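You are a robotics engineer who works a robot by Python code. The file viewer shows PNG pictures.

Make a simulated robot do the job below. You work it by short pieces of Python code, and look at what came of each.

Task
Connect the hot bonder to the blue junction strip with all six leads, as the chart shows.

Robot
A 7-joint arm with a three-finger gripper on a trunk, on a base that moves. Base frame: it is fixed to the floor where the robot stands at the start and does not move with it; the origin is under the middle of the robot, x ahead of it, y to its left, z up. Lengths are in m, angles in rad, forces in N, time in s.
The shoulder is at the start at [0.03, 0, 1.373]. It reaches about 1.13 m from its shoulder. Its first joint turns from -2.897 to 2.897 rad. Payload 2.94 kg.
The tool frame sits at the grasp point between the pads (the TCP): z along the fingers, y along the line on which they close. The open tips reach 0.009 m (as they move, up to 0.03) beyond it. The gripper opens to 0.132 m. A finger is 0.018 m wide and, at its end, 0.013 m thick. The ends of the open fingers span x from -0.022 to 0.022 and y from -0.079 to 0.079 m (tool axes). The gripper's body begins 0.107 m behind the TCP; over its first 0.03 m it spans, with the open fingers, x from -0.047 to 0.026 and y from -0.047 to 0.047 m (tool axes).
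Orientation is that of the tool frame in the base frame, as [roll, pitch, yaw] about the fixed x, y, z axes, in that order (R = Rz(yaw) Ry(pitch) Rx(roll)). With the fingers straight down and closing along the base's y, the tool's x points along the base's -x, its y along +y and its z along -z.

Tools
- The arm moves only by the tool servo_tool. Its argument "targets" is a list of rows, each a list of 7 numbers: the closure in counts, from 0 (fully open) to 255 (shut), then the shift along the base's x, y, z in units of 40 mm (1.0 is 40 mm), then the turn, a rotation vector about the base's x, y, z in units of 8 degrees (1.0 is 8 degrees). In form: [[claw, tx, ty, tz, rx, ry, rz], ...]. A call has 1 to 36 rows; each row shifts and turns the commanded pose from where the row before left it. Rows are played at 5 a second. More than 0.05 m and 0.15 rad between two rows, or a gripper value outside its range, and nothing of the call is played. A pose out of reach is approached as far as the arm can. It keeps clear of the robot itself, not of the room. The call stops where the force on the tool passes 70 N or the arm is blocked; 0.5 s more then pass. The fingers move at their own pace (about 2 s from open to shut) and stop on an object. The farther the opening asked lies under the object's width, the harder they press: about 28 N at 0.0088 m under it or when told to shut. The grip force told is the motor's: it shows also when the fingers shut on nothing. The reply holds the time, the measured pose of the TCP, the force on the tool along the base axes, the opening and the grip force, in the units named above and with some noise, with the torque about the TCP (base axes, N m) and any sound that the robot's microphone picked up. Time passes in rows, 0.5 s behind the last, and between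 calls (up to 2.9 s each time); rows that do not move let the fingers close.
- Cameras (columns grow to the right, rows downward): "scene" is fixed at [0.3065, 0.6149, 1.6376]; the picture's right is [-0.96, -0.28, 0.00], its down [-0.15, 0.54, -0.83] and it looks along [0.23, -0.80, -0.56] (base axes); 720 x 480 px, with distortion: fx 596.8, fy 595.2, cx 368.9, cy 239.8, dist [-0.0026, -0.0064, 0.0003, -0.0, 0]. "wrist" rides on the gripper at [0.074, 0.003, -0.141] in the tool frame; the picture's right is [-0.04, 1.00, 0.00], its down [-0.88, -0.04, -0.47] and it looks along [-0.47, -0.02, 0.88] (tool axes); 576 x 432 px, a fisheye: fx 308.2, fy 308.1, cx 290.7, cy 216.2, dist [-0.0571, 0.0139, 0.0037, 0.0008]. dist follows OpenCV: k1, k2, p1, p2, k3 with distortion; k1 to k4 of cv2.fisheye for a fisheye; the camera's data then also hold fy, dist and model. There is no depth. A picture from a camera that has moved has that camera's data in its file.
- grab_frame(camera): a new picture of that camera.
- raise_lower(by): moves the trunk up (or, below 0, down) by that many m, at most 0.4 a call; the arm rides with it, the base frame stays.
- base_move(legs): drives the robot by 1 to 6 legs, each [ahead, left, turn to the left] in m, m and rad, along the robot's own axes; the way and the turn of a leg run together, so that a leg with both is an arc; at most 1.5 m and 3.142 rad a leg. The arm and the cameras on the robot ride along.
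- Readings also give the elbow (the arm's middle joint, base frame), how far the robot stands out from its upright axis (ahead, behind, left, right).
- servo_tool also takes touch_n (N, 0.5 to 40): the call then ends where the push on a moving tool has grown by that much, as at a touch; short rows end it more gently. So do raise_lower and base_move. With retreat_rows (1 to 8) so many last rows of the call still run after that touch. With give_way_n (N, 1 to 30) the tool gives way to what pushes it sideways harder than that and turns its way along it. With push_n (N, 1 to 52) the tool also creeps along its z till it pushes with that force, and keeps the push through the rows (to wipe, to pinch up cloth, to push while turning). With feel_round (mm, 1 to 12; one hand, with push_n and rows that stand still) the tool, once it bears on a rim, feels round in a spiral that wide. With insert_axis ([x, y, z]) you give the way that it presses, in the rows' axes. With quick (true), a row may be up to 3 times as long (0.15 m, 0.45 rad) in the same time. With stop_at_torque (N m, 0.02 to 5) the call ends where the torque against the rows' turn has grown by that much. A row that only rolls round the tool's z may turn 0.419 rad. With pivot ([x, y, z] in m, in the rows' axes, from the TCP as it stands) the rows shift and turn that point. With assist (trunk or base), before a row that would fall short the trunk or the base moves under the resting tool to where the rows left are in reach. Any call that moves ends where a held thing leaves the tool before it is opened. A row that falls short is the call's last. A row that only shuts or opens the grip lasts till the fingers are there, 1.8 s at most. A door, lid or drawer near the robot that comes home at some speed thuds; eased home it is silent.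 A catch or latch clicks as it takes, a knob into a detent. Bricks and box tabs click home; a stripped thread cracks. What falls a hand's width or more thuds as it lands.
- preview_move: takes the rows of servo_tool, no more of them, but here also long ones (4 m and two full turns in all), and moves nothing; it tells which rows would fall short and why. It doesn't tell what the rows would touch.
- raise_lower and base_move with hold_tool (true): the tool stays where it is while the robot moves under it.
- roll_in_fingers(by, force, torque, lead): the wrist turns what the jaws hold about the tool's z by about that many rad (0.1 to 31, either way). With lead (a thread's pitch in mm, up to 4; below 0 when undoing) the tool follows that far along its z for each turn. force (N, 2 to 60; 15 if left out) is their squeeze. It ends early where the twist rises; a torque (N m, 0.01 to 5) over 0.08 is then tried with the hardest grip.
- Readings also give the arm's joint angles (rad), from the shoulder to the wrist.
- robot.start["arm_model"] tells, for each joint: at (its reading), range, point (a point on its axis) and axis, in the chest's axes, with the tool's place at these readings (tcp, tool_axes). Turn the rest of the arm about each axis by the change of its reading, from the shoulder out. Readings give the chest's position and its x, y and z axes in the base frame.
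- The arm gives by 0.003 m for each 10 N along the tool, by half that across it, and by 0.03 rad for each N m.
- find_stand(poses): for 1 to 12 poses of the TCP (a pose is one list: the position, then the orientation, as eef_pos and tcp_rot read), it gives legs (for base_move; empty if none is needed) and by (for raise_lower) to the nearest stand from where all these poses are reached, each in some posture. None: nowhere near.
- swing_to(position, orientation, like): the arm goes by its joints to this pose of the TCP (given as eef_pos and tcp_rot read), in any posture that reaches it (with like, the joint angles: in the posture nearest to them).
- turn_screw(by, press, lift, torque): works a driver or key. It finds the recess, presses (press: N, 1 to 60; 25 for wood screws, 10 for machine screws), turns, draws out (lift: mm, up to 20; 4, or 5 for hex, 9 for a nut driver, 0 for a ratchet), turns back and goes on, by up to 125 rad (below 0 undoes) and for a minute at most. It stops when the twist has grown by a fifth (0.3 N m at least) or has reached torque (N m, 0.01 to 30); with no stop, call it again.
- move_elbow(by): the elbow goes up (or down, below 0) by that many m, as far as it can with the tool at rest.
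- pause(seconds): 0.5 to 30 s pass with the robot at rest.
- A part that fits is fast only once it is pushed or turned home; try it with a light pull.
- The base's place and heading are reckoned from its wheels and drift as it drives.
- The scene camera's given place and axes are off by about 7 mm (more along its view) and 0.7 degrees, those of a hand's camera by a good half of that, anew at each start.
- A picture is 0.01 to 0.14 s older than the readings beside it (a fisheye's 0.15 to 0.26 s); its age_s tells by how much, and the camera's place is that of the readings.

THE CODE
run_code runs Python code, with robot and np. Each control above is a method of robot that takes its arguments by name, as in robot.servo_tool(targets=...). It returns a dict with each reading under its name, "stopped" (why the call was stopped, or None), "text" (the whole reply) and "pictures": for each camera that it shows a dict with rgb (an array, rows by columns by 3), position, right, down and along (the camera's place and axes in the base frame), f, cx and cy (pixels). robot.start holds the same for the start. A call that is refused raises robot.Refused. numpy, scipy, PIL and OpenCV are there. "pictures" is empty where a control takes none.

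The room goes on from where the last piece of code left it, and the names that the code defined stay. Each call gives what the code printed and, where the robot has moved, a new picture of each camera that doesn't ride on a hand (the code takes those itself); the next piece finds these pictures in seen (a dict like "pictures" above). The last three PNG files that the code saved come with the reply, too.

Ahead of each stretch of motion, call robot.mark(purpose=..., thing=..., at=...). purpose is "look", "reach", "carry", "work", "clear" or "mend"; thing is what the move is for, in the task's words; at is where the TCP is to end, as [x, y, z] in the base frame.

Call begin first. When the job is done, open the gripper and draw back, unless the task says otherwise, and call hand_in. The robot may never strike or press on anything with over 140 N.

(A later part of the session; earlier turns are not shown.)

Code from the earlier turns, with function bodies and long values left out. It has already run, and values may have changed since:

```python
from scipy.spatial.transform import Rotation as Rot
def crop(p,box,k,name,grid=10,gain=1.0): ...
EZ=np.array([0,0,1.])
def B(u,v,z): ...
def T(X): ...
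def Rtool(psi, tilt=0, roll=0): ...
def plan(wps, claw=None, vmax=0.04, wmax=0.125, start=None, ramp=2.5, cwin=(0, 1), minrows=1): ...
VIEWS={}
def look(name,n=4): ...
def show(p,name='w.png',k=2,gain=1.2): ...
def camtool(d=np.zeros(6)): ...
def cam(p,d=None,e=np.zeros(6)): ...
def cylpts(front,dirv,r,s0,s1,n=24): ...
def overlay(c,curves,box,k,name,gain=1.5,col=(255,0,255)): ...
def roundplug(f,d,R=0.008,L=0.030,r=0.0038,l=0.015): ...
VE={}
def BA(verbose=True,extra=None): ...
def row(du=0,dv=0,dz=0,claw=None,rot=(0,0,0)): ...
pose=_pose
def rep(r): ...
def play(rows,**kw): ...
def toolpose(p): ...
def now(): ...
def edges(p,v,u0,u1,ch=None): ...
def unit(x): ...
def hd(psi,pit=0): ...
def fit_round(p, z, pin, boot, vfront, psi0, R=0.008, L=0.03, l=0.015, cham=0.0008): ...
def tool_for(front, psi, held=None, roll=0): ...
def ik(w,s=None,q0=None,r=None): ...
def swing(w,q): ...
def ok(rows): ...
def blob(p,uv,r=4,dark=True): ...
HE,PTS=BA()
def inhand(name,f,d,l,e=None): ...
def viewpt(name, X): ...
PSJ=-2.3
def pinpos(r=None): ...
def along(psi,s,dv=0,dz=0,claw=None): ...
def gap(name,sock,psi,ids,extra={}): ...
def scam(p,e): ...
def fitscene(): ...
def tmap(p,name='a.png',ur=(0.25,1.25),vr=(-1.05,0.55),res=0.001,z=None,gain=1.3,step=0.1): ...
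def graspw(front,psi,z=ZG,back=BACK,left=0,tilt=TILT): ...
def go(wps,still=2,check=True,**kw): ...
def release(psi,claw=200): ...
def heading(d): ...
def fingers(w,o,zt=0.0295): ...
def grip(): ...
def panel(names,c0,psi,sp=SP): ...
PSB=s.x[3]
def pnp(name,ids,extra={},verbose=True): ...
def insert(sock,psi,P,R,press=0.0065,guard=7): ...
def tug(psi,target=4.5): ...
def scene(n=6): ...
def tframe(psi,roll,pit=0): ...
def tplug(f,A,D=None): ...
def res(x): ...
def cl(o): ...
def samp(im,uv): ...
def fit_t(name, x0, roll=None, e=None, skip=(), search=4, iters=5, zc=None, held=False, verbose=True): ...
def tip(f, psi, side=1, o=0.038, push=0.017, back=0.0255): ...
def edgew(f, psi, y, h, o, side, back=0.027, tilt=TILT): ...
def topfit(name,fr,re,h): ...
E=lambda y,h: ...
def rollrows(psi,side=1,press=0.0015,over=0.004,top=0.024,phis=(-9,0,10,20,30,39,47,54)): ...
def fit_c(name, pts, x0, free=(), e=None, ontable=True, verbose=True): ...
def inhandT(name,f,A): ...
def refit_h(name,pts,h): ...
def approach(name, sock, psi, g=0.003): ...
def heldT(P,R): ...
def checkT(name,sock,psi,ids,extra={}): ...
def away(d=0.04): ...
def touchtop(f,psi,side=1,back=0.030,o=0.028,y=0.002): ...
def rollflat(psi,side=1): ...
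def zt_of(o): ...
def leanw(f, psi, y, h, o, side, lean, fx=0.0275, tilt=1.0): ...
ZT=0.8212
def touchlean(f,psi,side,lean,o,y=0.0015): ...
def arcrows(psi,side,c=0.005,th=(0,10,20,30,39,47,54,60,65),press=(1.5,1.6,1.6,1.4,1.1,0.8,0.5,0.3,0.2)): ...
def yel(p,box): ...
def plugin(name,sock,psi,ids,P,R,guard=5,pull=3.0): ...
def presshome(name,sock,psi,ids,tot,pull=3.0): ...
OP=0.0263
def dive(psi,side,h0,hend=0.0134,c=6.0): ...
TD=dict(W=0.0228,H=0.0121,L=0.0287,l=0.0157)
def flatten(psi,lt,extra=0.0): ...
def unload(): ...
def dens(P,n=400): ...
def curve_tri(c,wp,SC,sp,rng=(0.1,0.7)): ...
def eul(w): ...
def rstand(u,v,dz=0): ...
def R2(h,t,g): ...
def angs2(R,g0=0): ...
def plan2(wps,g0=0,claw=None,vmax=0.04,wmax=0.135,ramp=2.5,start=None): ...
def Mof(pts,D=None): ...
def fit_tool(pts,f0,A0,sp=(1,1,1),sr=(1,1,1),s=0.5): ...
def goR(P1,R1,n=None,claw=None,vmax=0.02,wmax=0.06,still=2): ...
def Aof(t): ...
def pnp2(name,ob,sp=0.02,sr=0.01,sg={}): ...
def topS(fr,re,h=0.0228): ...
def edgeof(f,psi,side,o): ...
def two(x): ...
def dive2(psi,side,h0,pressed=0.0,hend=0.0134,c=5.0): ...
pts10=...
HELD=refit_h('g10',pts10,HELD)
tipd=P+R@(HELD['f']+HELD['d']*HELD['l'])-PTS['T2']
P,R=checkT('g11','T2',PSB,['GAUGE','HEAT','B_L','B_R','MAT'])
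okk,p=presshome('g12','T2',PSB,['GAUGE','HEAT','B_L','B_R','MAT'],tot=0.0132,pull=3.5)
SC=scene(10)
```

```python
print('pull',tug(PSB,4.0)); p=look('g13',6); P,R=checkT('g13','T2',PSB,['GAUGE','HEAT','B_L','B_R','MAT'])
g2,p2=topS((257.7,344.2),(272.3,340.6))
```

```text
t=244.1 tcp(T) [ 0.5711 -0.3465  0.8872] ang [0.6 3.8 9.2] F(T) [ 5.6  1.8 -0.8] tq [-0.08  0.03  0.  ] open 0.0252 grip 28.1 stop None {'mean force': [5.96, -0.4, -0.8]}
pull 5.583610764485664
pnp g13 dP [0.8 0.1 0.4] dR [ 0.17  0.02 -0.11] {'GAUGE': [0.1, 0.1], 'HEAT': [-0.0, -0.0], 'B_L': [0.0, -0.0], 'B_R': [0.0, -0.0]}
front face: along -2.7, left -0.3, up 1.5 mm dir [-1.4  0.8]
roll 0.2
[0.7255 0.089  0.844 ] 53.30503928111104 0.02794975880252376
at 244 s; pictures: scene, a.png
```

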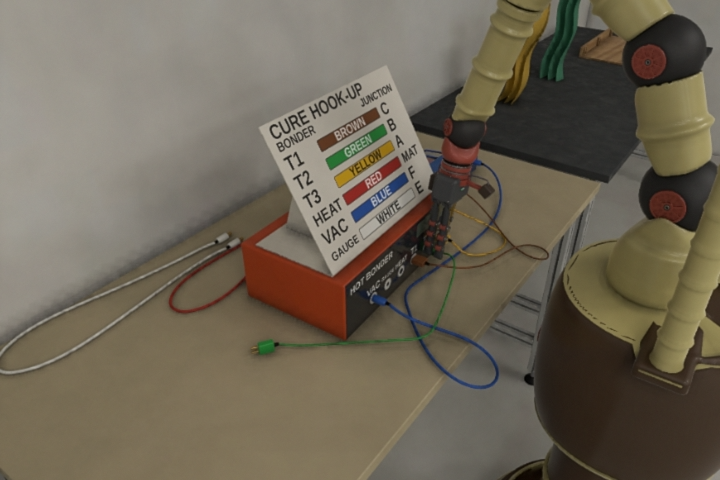

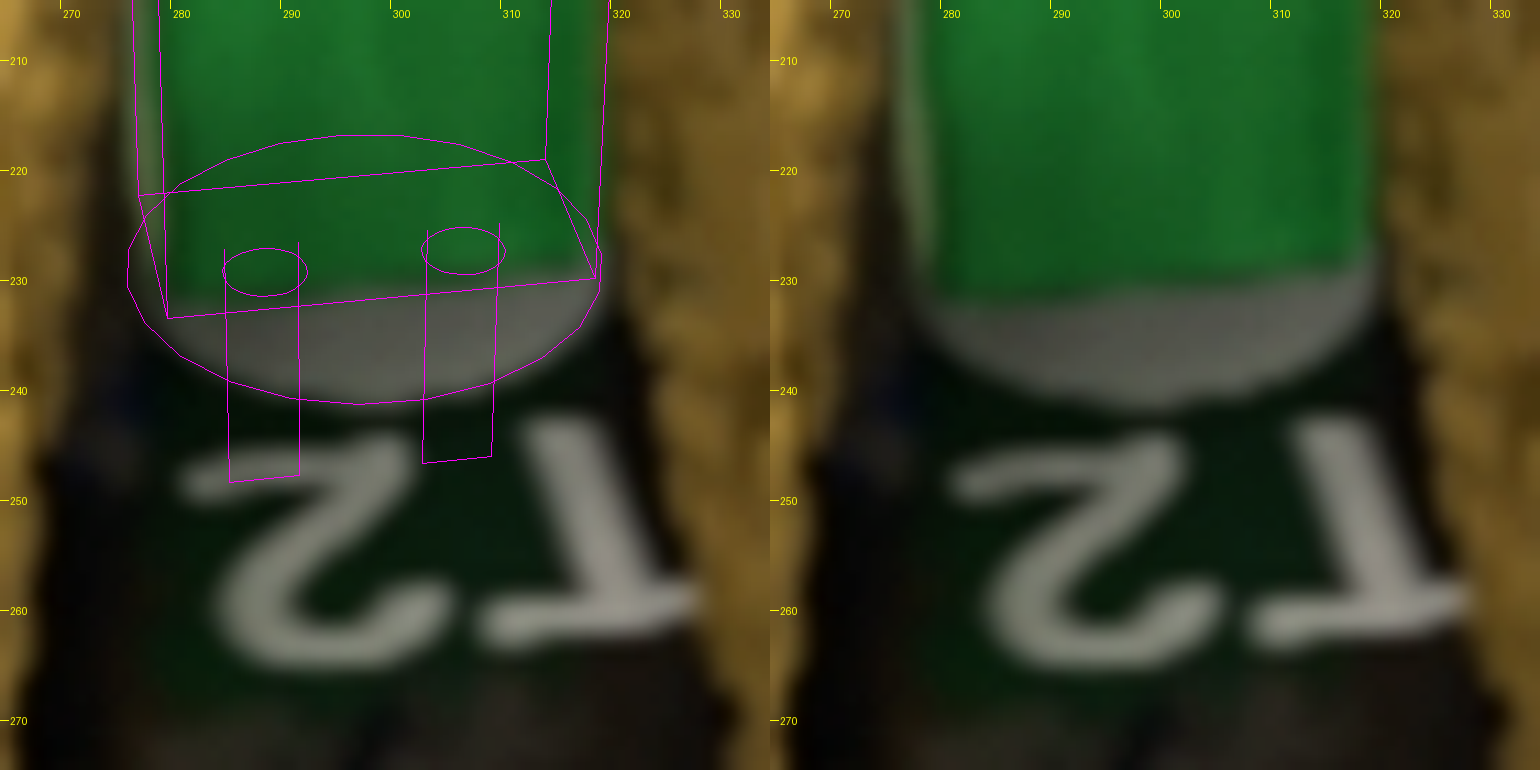

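```python
release(PSB,cl(0.034))
g2=g2+B(0.0003,0.0035,0)
hv=leanw(g2,p2,0.001,0.036,OP,-1,19,fx=0.0265); print(np.round(hv,3))
robot.mark(purpose='reach',thing='green lead, second plug',at=[float(x) for x in B(*hv[:3])])
r=go([away(0.045),(0.525,-0.22,0.965,10,2,4),(0.56,0.02,0.955,32,1,-8),(0.665,0.085,0.915,50,1,-18),hv],claw=cl(0.0268),cwin=(0.3,0.8))
if r:
    p=look('k1',6); show(p,'w.png',2,1.4); crop(p,(220,140,370,250),8,'a.png',gain=1.8,grid=5)
    SC=scene(10); crop(SC,(360,215,470,315),10,'s.png',gain=1.8)
```

```text
t=244.9 tcp(T) [ 0.5694 -0.3464  0.8864] ang [0.5 3.5 9.5] F(T) [ 0.3 -0.9  0.4] tq [0.01 0.01 0.02] open 0.0348 grip 0.0 stop None {'mean force': [0.89, 0.36, 0.27]}
[  0.693   0.083   0.88   53.305   1.    -19.   ]
t=249.6 tcp(T) [0.6935 0.0824 0.8831] ang [ 53.5   0.8 -18.9] F(T) [-0.1 -0.1  0. ] tq [-0.   -0.02 -0.02] open 0.0266 grip 0.0 stop None {'mean force': [0.29, -0.02, -0.23]}
  q [-0.731, 0.78, 0.122, 1.557, -0.532, 0.66, 0.202]
at 250 s; pictures: scene, w.png, a.png, s.png
```

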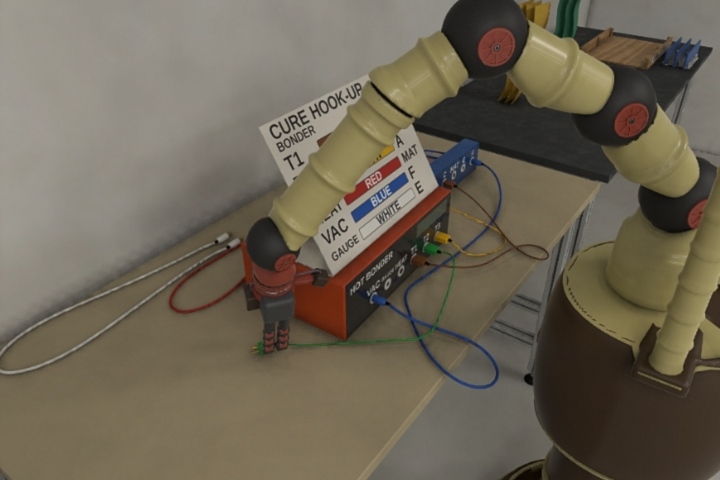

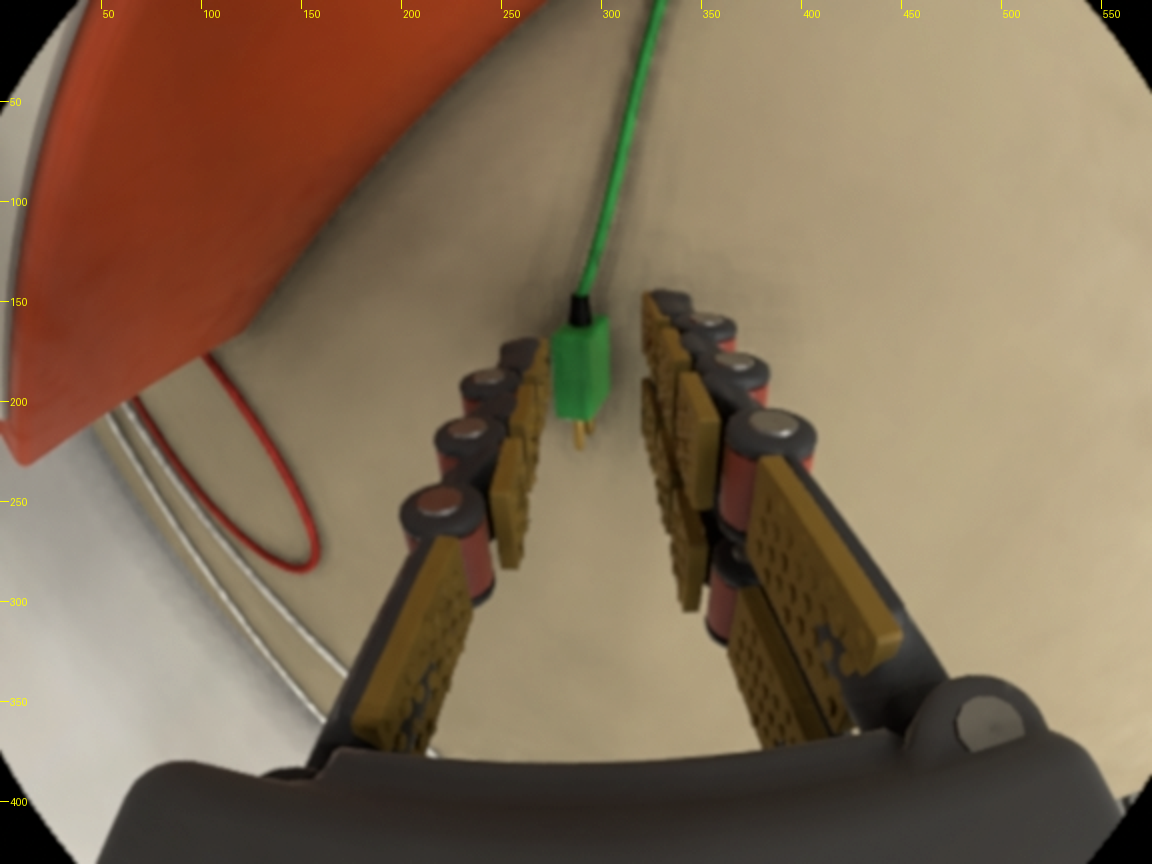

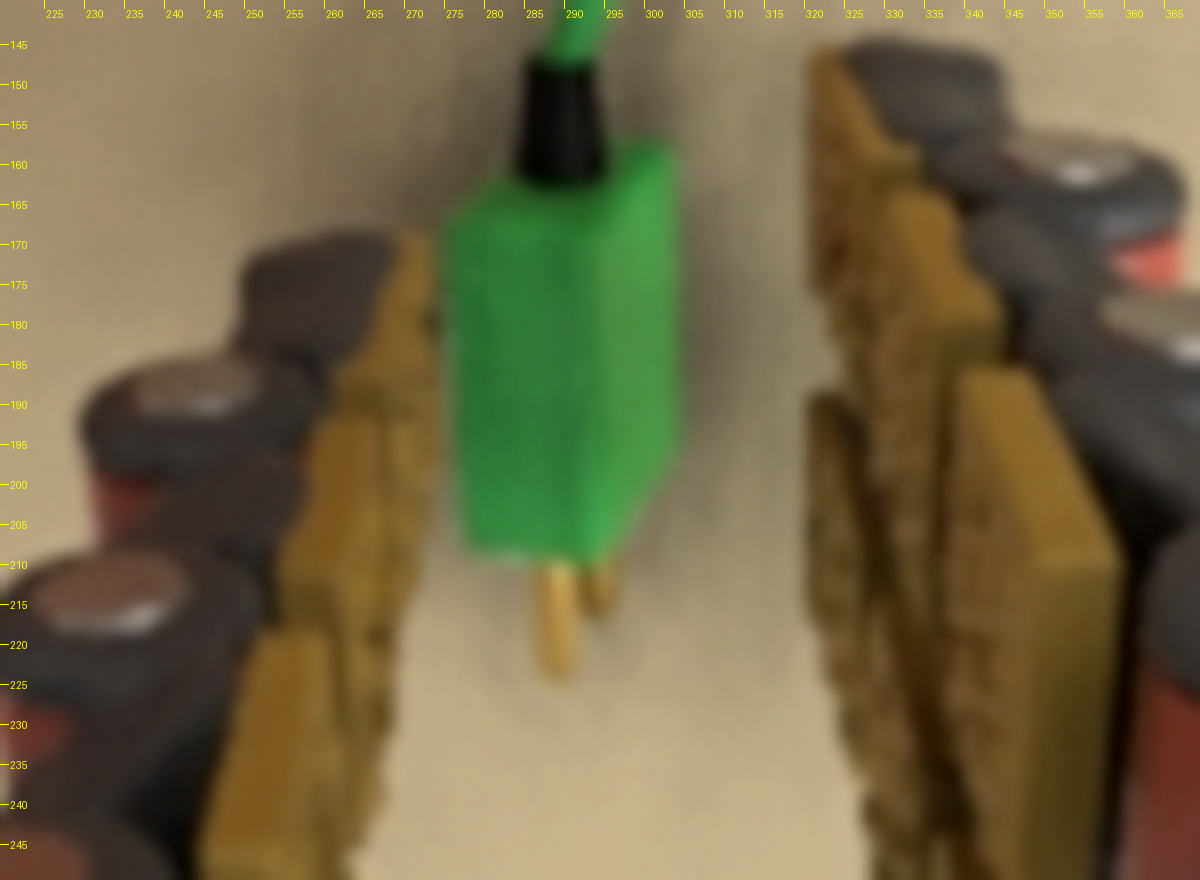

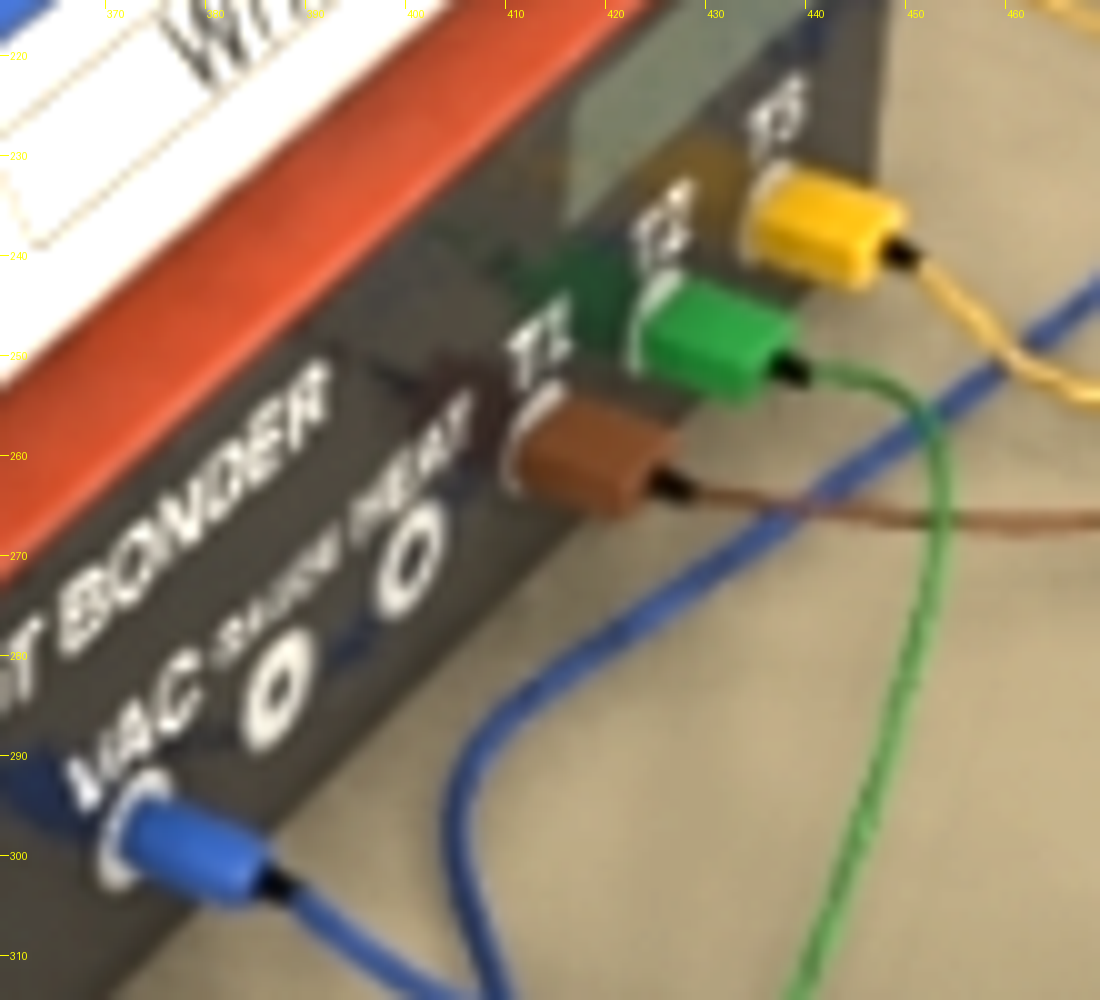

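```python
pts=[((-1,1,1),(274.8,167.2)),((-1,1,-1),(294,168.8)),((1,1,1),(277.3,208.7)),((1,1,-1),(295,210.6)),((-1,-1,-1),(303.8,156.6)),((1,-1,-1),(305,195.5)),(('pin',1),(289.3,224)),(('pin',-1),(294.3,216))]
x,f,A=fit_c('k1',pts,list(T(g2))+[p2,90,0],ontable=False)
x,f,A=fit_c('k1',pts,list(T(g2))+[p2,90,0]); g21,p21=f,x[3]
edgeof(g21,p21,-1,OP)
g=leanw(g21,p21,-0.0005,0.0265,OP,-1,19,fx=0.0262)
robot.mark(purpose='work',thing='lay the green plug flat and grasp it',at=[float(q) for q in B(*g[:3])+hd(p21-90)*0.017-EZ*0.014])
rows=plan([g],vmax=0.005,wmax=0.05,ramp=0)+[row(0,0,-0.001)]*8; o,t=ok(rows); print(t)
if o:
    r=play(rows,touch_n=2.0); h0=edgeof(g21,p21,-1,OP); p=look('k2',4); crop(p,(220,140,370,250),8,'a.png',gain=1.8,grid=5)
```

```text
fit k1 [ 0.7253  0.0896  0.8335 52.5845 88.9459 -1.4261] sd [0.001  0.0004 0.0016 0.5177 0.8889 0.6904] [ 0.2  0.1 -0.2  0.3 -0.  -0.8 -0.1 -0.3  0.3  0.  -0.5 -0.8  0.3  0.7  0.1  0.7 -0.4]
fit k1 [ 0.7257  0.0897  0.8328 52.6592 88.989  -1.2928] sd [0.0003 0.0002 0.0005 0.4924 0.8882 0.6264] [ 0.3  0.2 -0.2  0.3  0.  -0.9 -0.1 -0.4  0.2  0.2 -0.5 -0.7  0.3  0.6  0.1  0.7 -0.4  0.1]
edge h 38.9 y 0.5
every row is in reach
t=251.5 tcp(T) [0.6909 0.0826 0.8671] ang [ 52.5   1.  -19. ] F(T) [-0.6  0.3  1.3] tq [-0.03  0.    0.02] open 0.0266 grip 0.0 stop stopped in row 7: the force on the tool changed by as much as was asked; the commanded pose now lies on the row's line, as far along as the tool got {}
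edge h 23.0 y -1.5
at 252 s; pictures: scene, a.png
```

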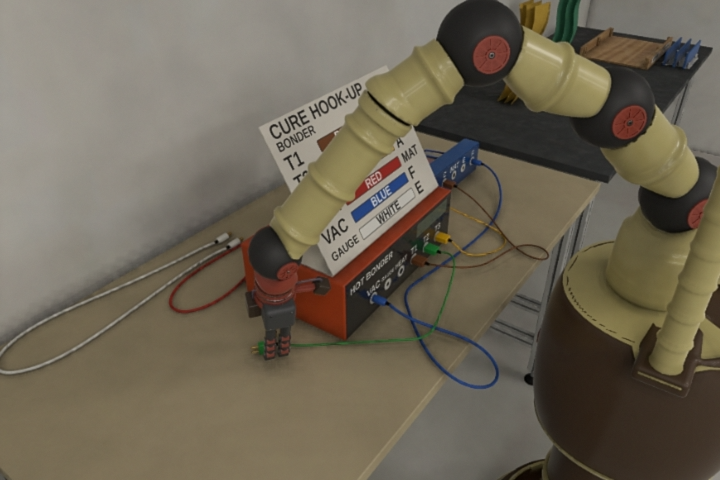

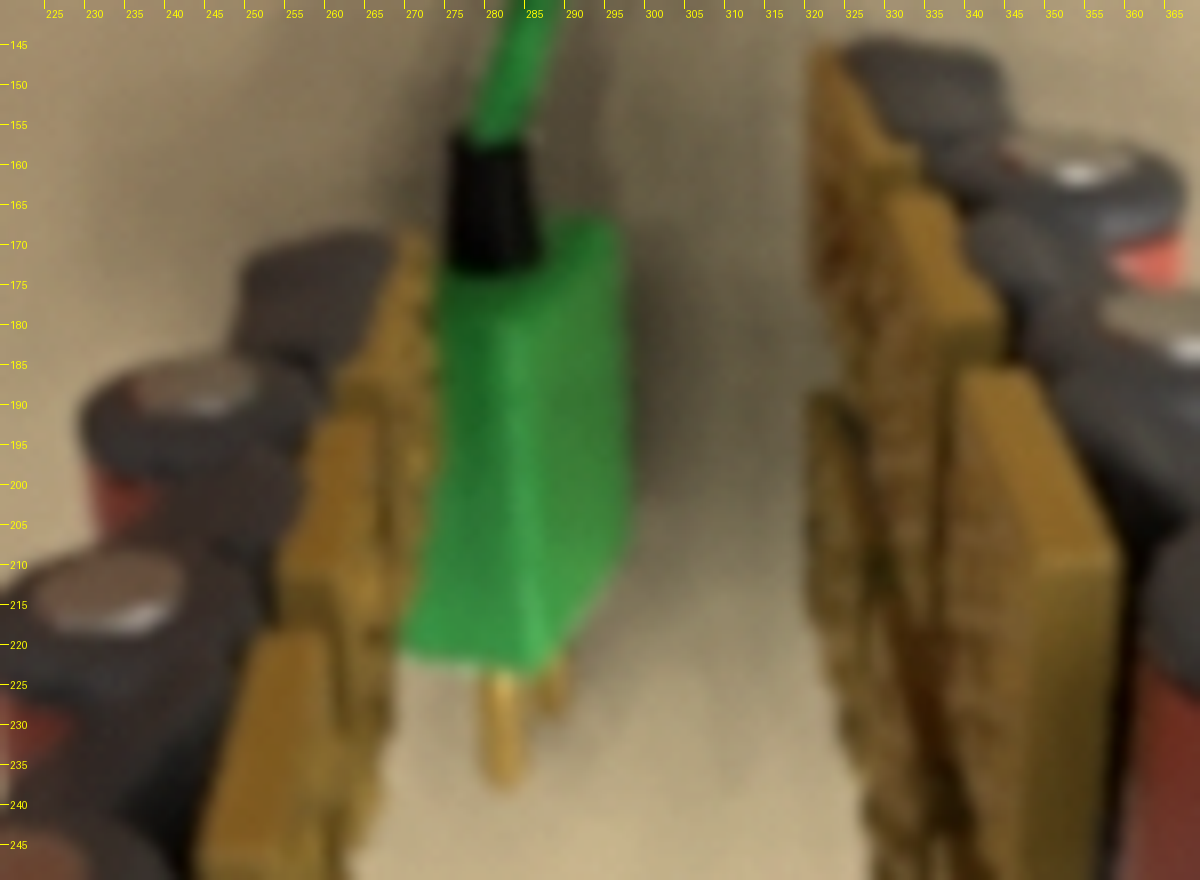

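```python
def dive3(psi,side,h0,hend=0.0130,c=5.0,press=1.2):
    st=[(0,-press),(c-2.5,0.1),(3.5,0),(3.5,-0.8),(3,-1.7),(2.2,-2.3),(1.2,-2.1),(0.3,-1.5)]; k=((hend-h0)*1000+press-0.1)/-8.4
    rows=[along(psi,0,side*a/1000,b/1000*(k if i>2 else 1)) for i,(a,b) in enumerate(st)]
    return play(rows+[row(claw=255)]*5)
r=dive3(p21,-1,0.0230,hend=0.0131,c=4.7); edgeof(g21,p21,-1,OP)
p=look('k3',8); crop(p,(250,150,350,260),10,'a.png',gain=1.8,grid=5)
```

```text
t=254.8 tcp(T) [0.704  0.0728 0.8564] ang [ 52.6   0.8 -18.9] F(T) [-0.8  0.3 -0.2] tq [-0.02  0.02  0.  ] open 0.026 grip 27.9 stop None {'mean force': [-0.34, -0.23, 0.69]}
edge h 12.2 y 14.8
at 255 s; pictures: scene, a.png
```

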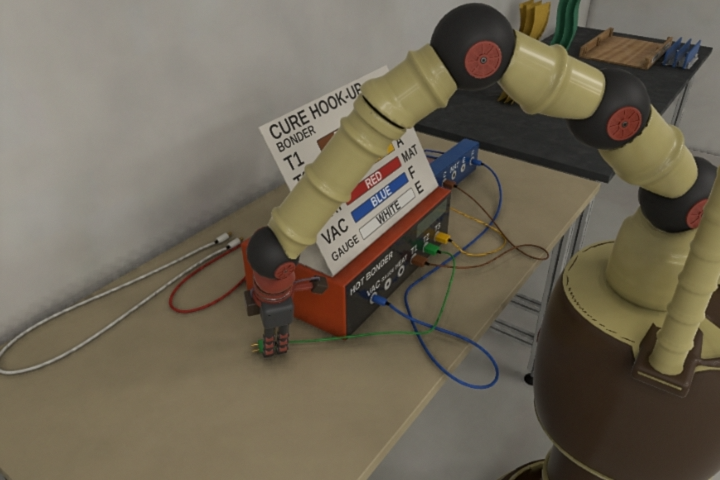

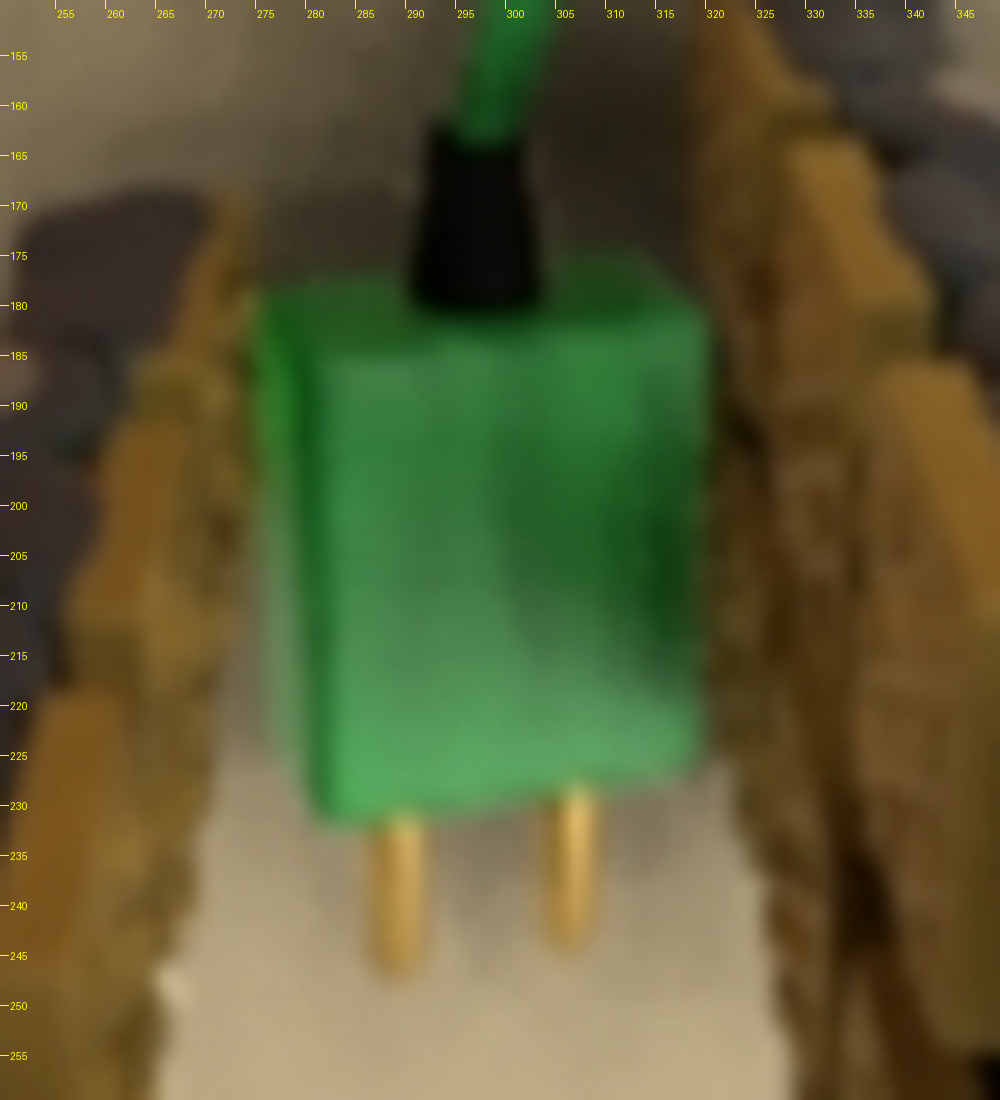

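```python
ptk=[((-1,1,-1),(313.8,174.0)),((-1,-1,-1),(275.0,178.2)),((-1,1,1),(320.8,180.3)),((-1,-1,1),(280.2,185.3)),((1,1,1),(319.6,227)),((1,-1,1),(280.8,233)),(('pin',1),(306.3,244)),(('pin',-1),(288.8,246.8))]
P,R=toolpose(VIEWS['k3']); f,A=fit_tool(ptk,HELD['f'],heldT(np.zeros(3),np.eye(3))[1]); print(f,np.round(A,3))
HELD=dict(f=f,d=A[:,0],up=A[:,2],l=TD['l']); fw,Aw=heldT(P,R); print(T(fw),'lowest',min(c[:,2].min() for c in tplug(fw,Aw))-ZT)
overlay(cam(VIEWS['k3']),tplug(fw,Aw),(250,150,350,260),10,'a.png',gain=1.8)
tg=tool_for(PTS['B']-hd(PSJ)*(HELD['l']+0.02)+EZ*0.002,PSJ); print(np.round(tg,3))
```

```text
sd [0.5 0.1 1. ] [0.9 0.7 0.3] res [-0.1 -0.6  0.  -0.6  0.1  0.9 -0.2  0.5 -0.4 -0.5  0.6 -0.8 -0.2  0.6  0.3  0.6]
[-0.0243 -0.0004  0.0233] [[-1.    -0.022 -0.016]
 [-0.025  0.964  0.264]
 [ 0.009  0.264 -0.964]]
[0.7251 0.0877 0.8348] lowest 0.0018092876451680784
[ 0.646 -0.594  0.889 -0.811  0.93  15.299]
at 255 s; pictures: a.png
```

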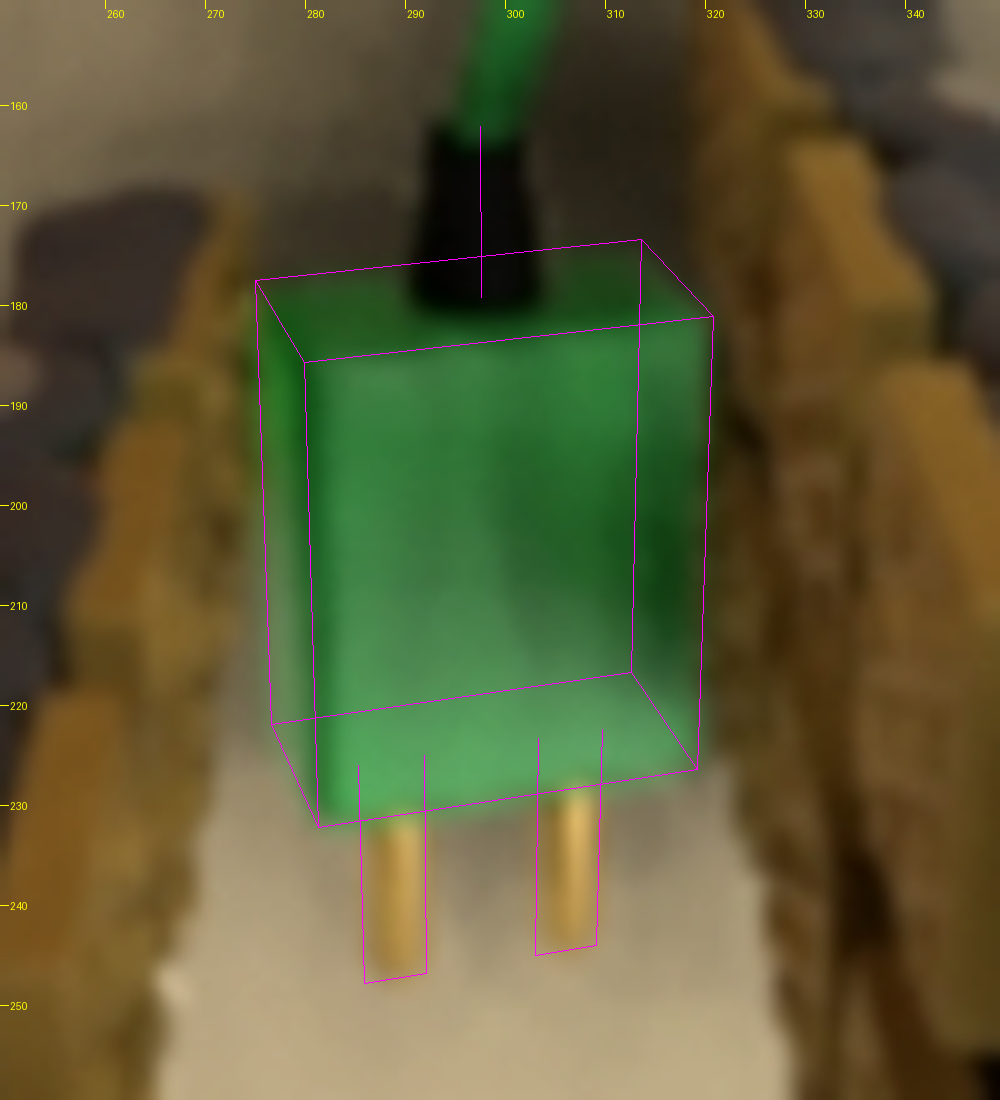

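```python
HELD['f']=HELD['f']+0.0012*np.array([-0.52,0,0.85])
tg=tool_for(PTS['B']-hd(PSJ)*(HELD['l']+0.018)+EZ*0.002,PSJ); print(np.round(tg,3))
robot.mark(purpose='carry',thing='green lead to B',at=[float(x) for x in B(*tg[:3])])
r=go([(0.67,0.07,0.925,40,1,-14),(0.55,0.0,0.975,10,0,-4),(0.50,-0.2,0.99,-15,0,4),(0.52,-0.46,0.985,-20,0,11),(0.615,-0.59,0.94,-6,1,15),tg])
if r:
    p=look('k4',6); show(p,'w.png',2,1.4)
```

```text
[ 0.647 -0.595  0.89  -0.811  0.93  15.299]
t=261.5 tcp(T) [ 0.6474 -0.593   0.8913] ang [-0.9  1.2 15.2] F(T) [-0.1  0.4 -0.6] tq [ 0.01  0.01 -0.01] open 0.026 grip 27.6 stop None {'mean force': [-0.01, 0.01, -0.47]}
  q [0.602, 0.646, 0.278, 1.555, 0.323, 0.817, -0.84]
at 262 s; pictures: scene, w.png
```

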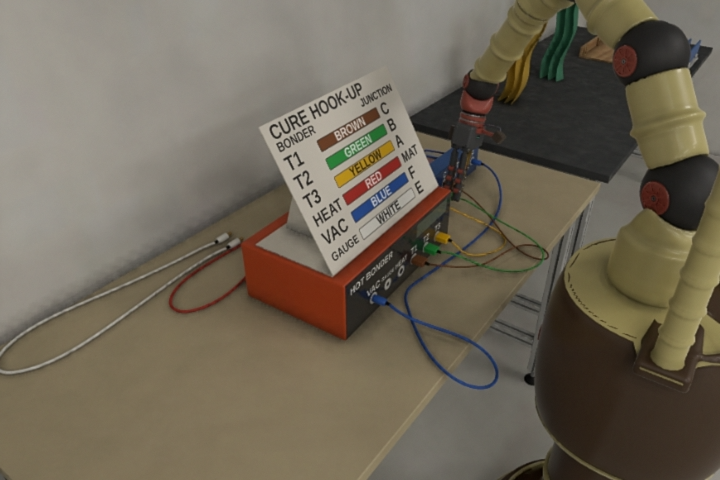

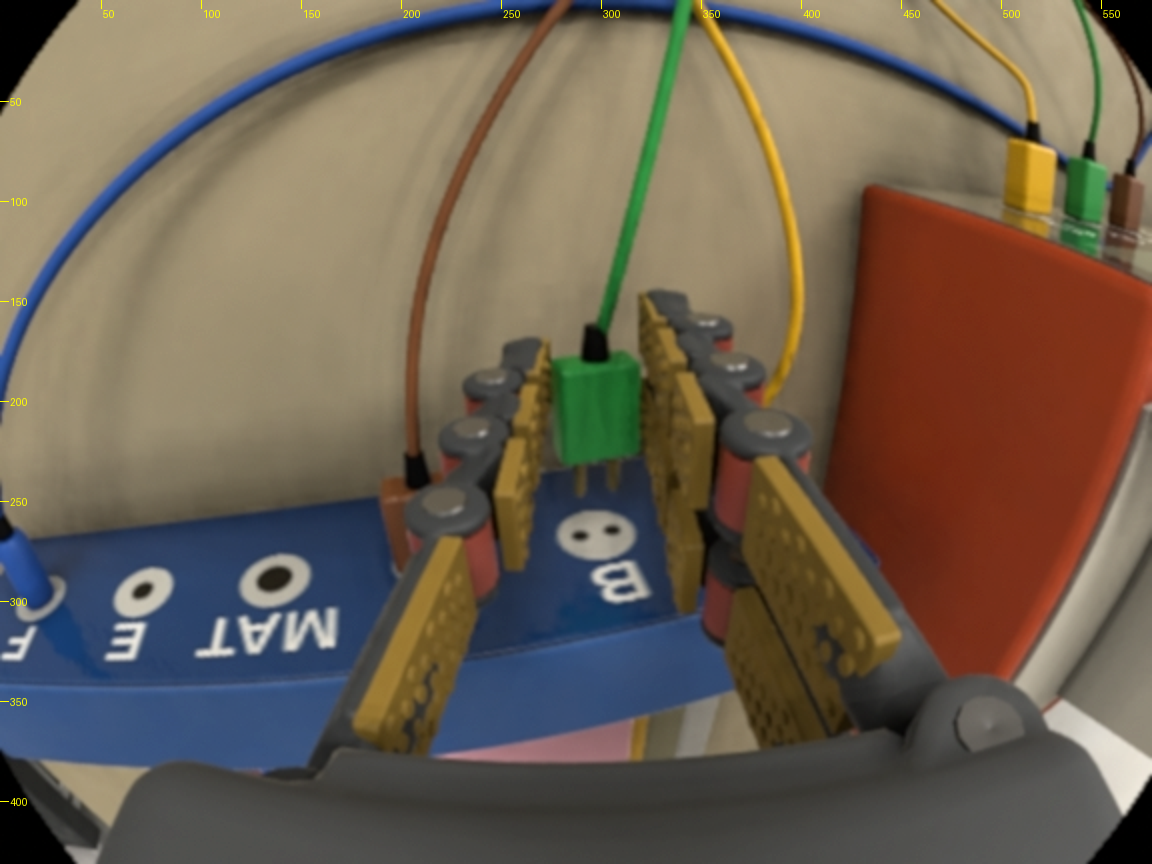

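```python
P,R=gap('k4','B',PSJ,['B_L','B_R','MAT','E']); crop(VIEWS['k4'],(250,150,350,285),8,'w.png',gain=1.8,grid=5); crop(VIEWS['k4'],(490,50,576,140),10,'s.png',gain=1.8)
def approach2(name,sock,psi,cmd,g=0.003,dz=0):
    # rows from the commanded pose (the arm may still lag behind it) to the wanted one
    P0,R0=toolpose(VIEWS[name]); e=VE[name]; w=tool_for(PTS[sock]-hd(psi)*(HELD['l']+g)+EZ*dz,psi)
    Rw=Rot.from_rotvec(e[3:]).as_matrix().T@Rtool(*w[3:]); Pw=B(*w[:3])-e[:3]; lag=P0-B(*cmd[:3]); print('lag',np.round(T(lag)*1000,1))
    rows=goR(Pw+0.7*lag,Rw,vmax=0.007,wmax=0.04,still=3); o,t=ok(rows)
    if not o: print(t); return None
    return play(rows)
r=approach2('k4','B',PSJ,tg)
if r:
    p=look('k5',6); P,R=checkT('k5','B',PSJ,['B_L','B_R','MAT','E'])
```

```text
pnp k4 dP [-0.1 -1.9 -1.4] dR [-0.01  0.04  0.07] {'B_L': [-0.1, -0.1], 'B_R': [0.0, 0.0], 'MAT': [-0.2, -0.0], 'E': [0.2, 0.1]}
front face: along -33.3, left -0.5, up 1.6 mm dir [-2.4  0.3]
lag [0.4 1.5 0.9]
t=263.0 tcp(T) [ 0.6626 -0.594   0.8895] ang [-0.8  1.2 15.3] F(T) [ 0.4  0.  -1.1] tq [ 0.02 -0.02 -0.02] open 0.026 grip 27.8 stop None {'mean force': [0.45, 0.2, -0.07]}
pnp k5 dP [ 0.4  0.4 -0. ] dR [ 0.01 -0.    0.12] {'B_L': [0.1, 0.0], 'B_R': [-0.1, -0.0], 'MAT': [-0.1, -0.1], 'E': [0.1, 0.1]}
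front face: along -17.7, left 1.5, up 1.2 mm dir [-2.3  0.3]
roll 0.1
at 263 s; pictures: scene, w.png, s.png, a.png
```

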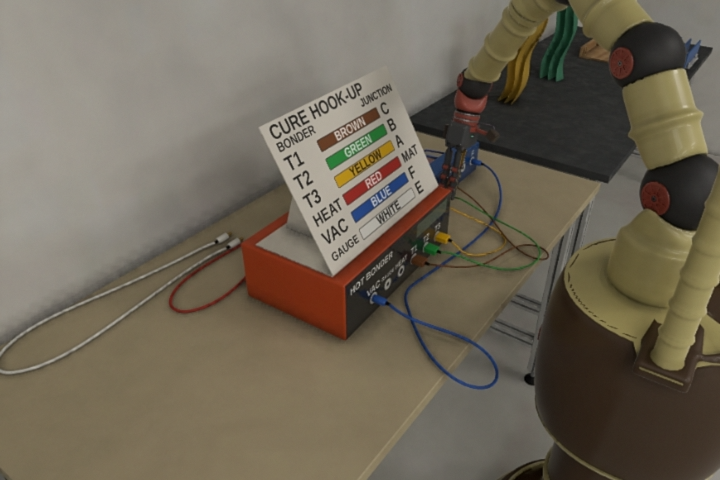

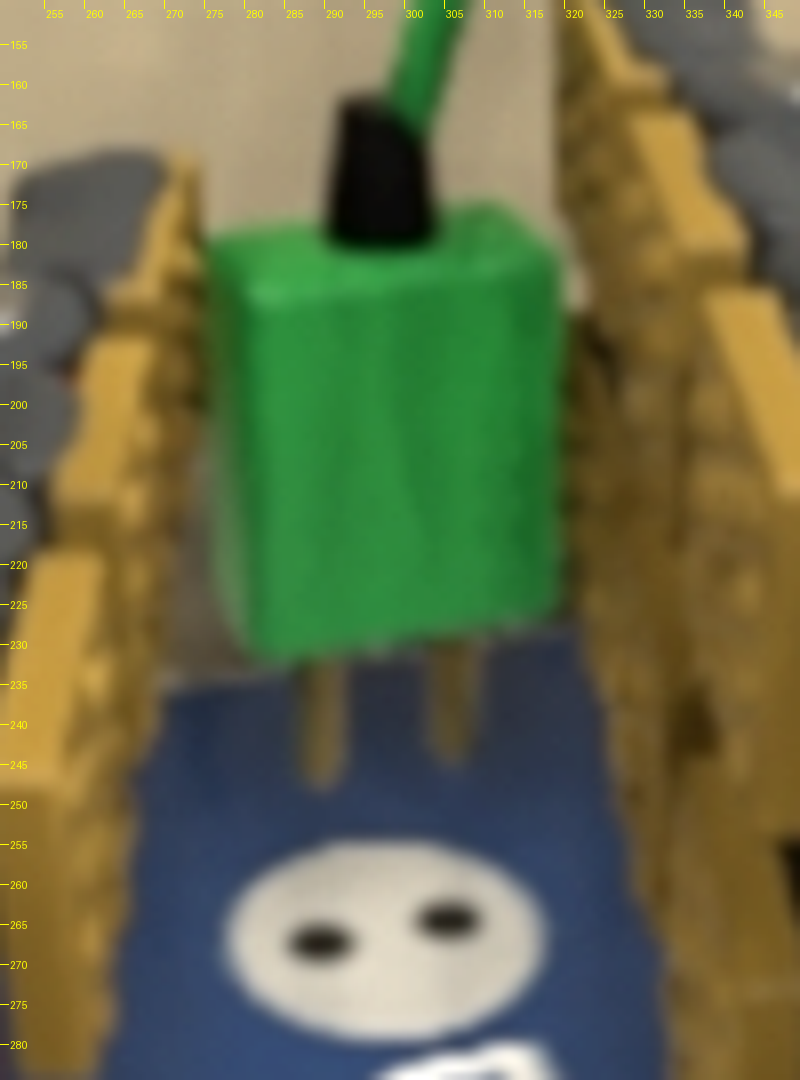

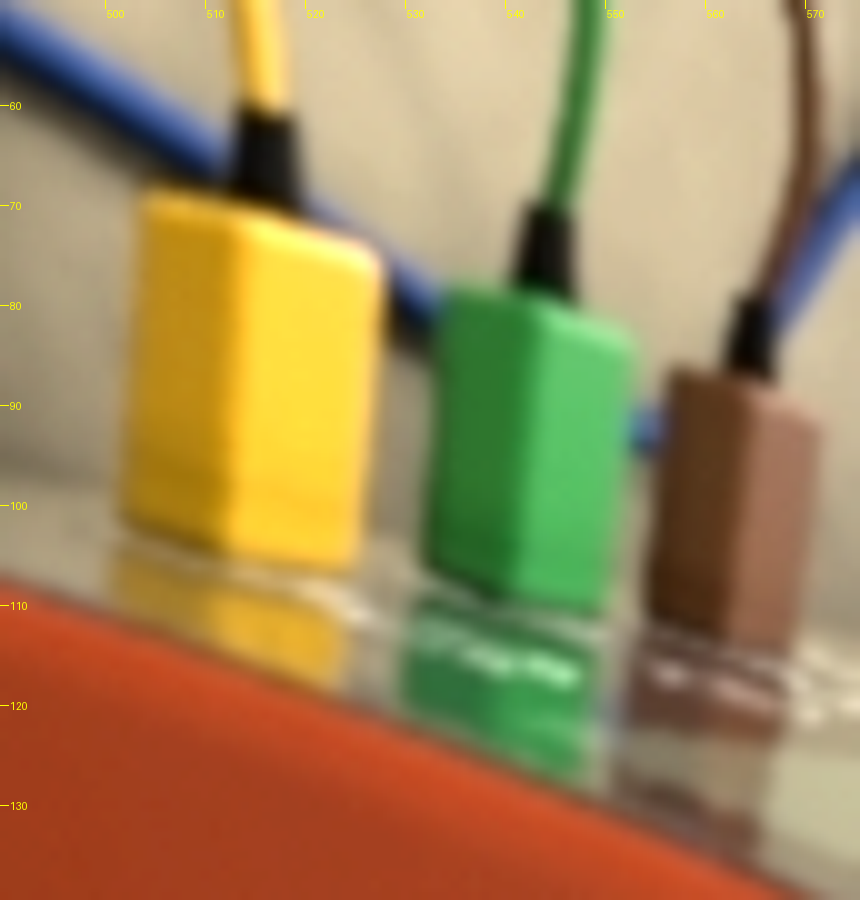

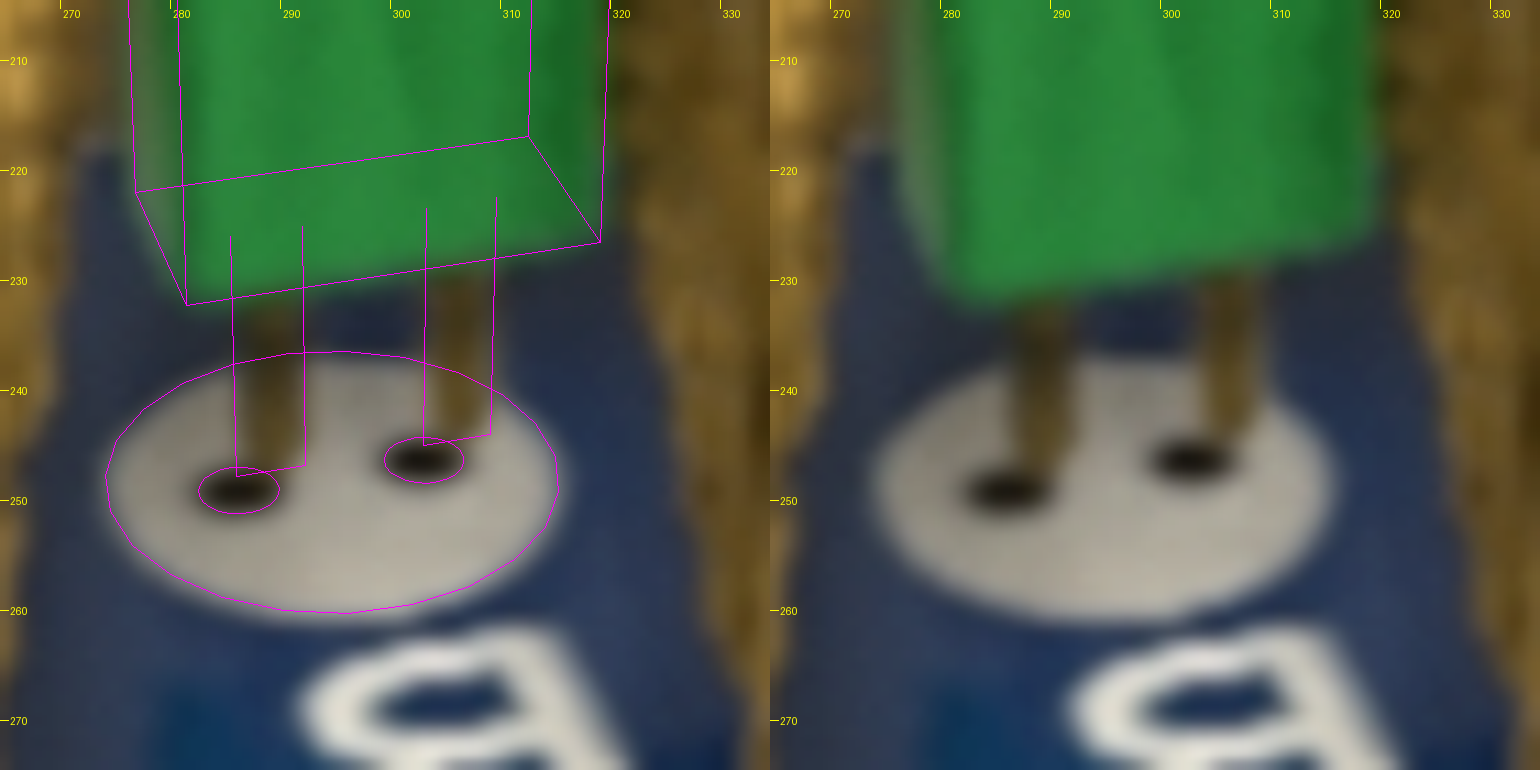

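```python
robot.mark(purpose='work',thing='plug into B',at=[float(x) for x in pose()[0]+hd(PSJ)*0.018])
r=play([along(PSJ,0.0003,-0.0015,-0.0008),along(PSJ,0.0008),along(PSJ,0.0012),along(PSJ,0.0017),along(PSJ,0.002),along(PSJ,0.002),row(),row()],touch_n=7)
p=look('k6',6); P,R=checkT('k6','B',PSJ,['MAT','E'])
```

```text
t=264.8 tcp(T) [ 0.6679 -0.5961  0.8883] ang [-0.8  1.1 15.5] F(T) [-2.6  0.2 -0.5] tq [0.02 0.04 0.06] open 0.026 grip 28.5 stop None {'mean force': [-1.89, -0.01, 0.02]}
pnp k6 dP [ 1.1  0.5 -0.1] dR [-0.02 -0.01  0.16] {'MAT': [-0.1, -0.1], 'E': [0.1, 0.1]}
front face: along -11.7, left 0.0, up -0.1 mm dir [-2.2  0.1]
roll 0.2
at 265 s; pictures: scene, a.png
```

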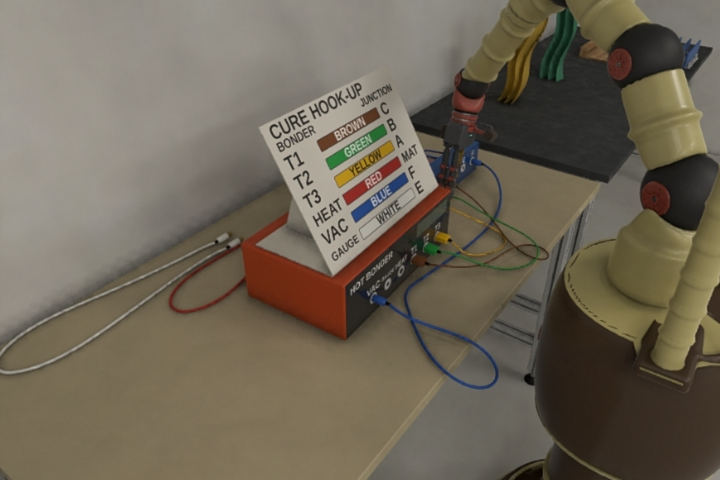

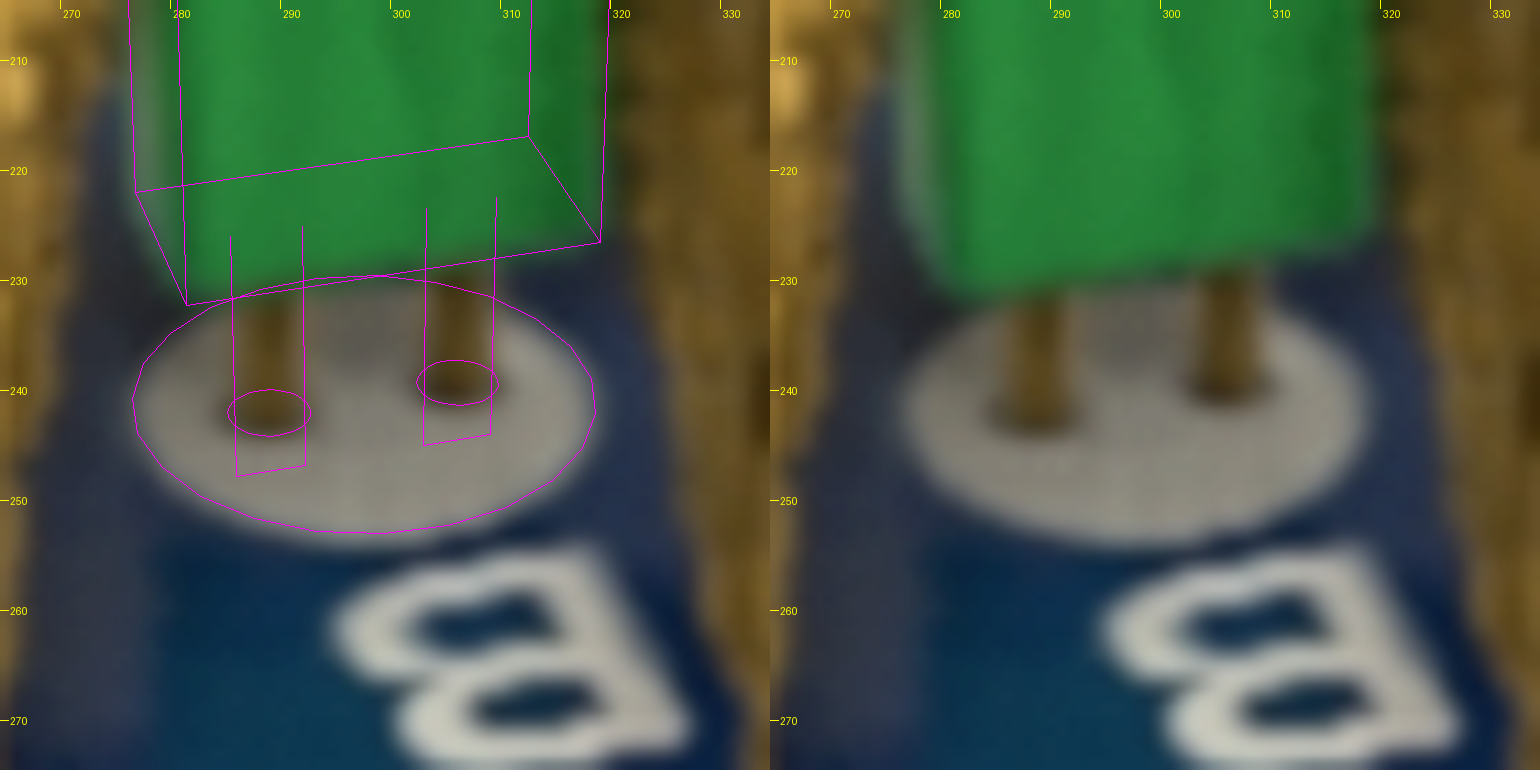

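```python
okk,p=presshome('k7','B',PSJ,['MAT','E'],tot=0.0117-0.001+0.006,pull=4.8)
```

```text
t=266.3 tcp(T) [ 0.6801 -0.5964  0.8889] ang [-1.1 -0.1 15.3] F(T) [-17.5  -0.9   4.3] tq [-0.09  0.36  0.04] open 0.026 grip 28.1 stop None {'mean force': [-16.1, 4.48, 3.97], 'heard': 'snap'}
pnp k7a dP [ 0.4  0.4 -0.5] dR [0.02 0.   0.1 ] {'MAT': [-0.1, -0.1], 'E': [0.1, 0.1]}
front face: along -0.7, left -0.1, up -0.4 mm dir [-2.2 -1. ]
t=267.4 tcp(T) [ 0.6797 -0.5964  0.8884] ang [-0.8  0.9 15.3] F(T) [ 2.4  1.1 -1.7] tq [-0.07  0.07 -0.01] open 0.026 grip 27.6 stop None {'mean force': [2.27, 0.06, -0.99]}
pull 2.348713906321895
pnp k7b dP [ 0.3  0.3 -0.2] dR [-0.01 -0.    0.09] {'MAT': [-0.0, -0.1], 'E': [0.1, 0.1]}
front face: along -0.7, left -0.1, up -0.2 mm dir [-2.2 -0. ]
at 267 s; pictures: scene, a.png
```

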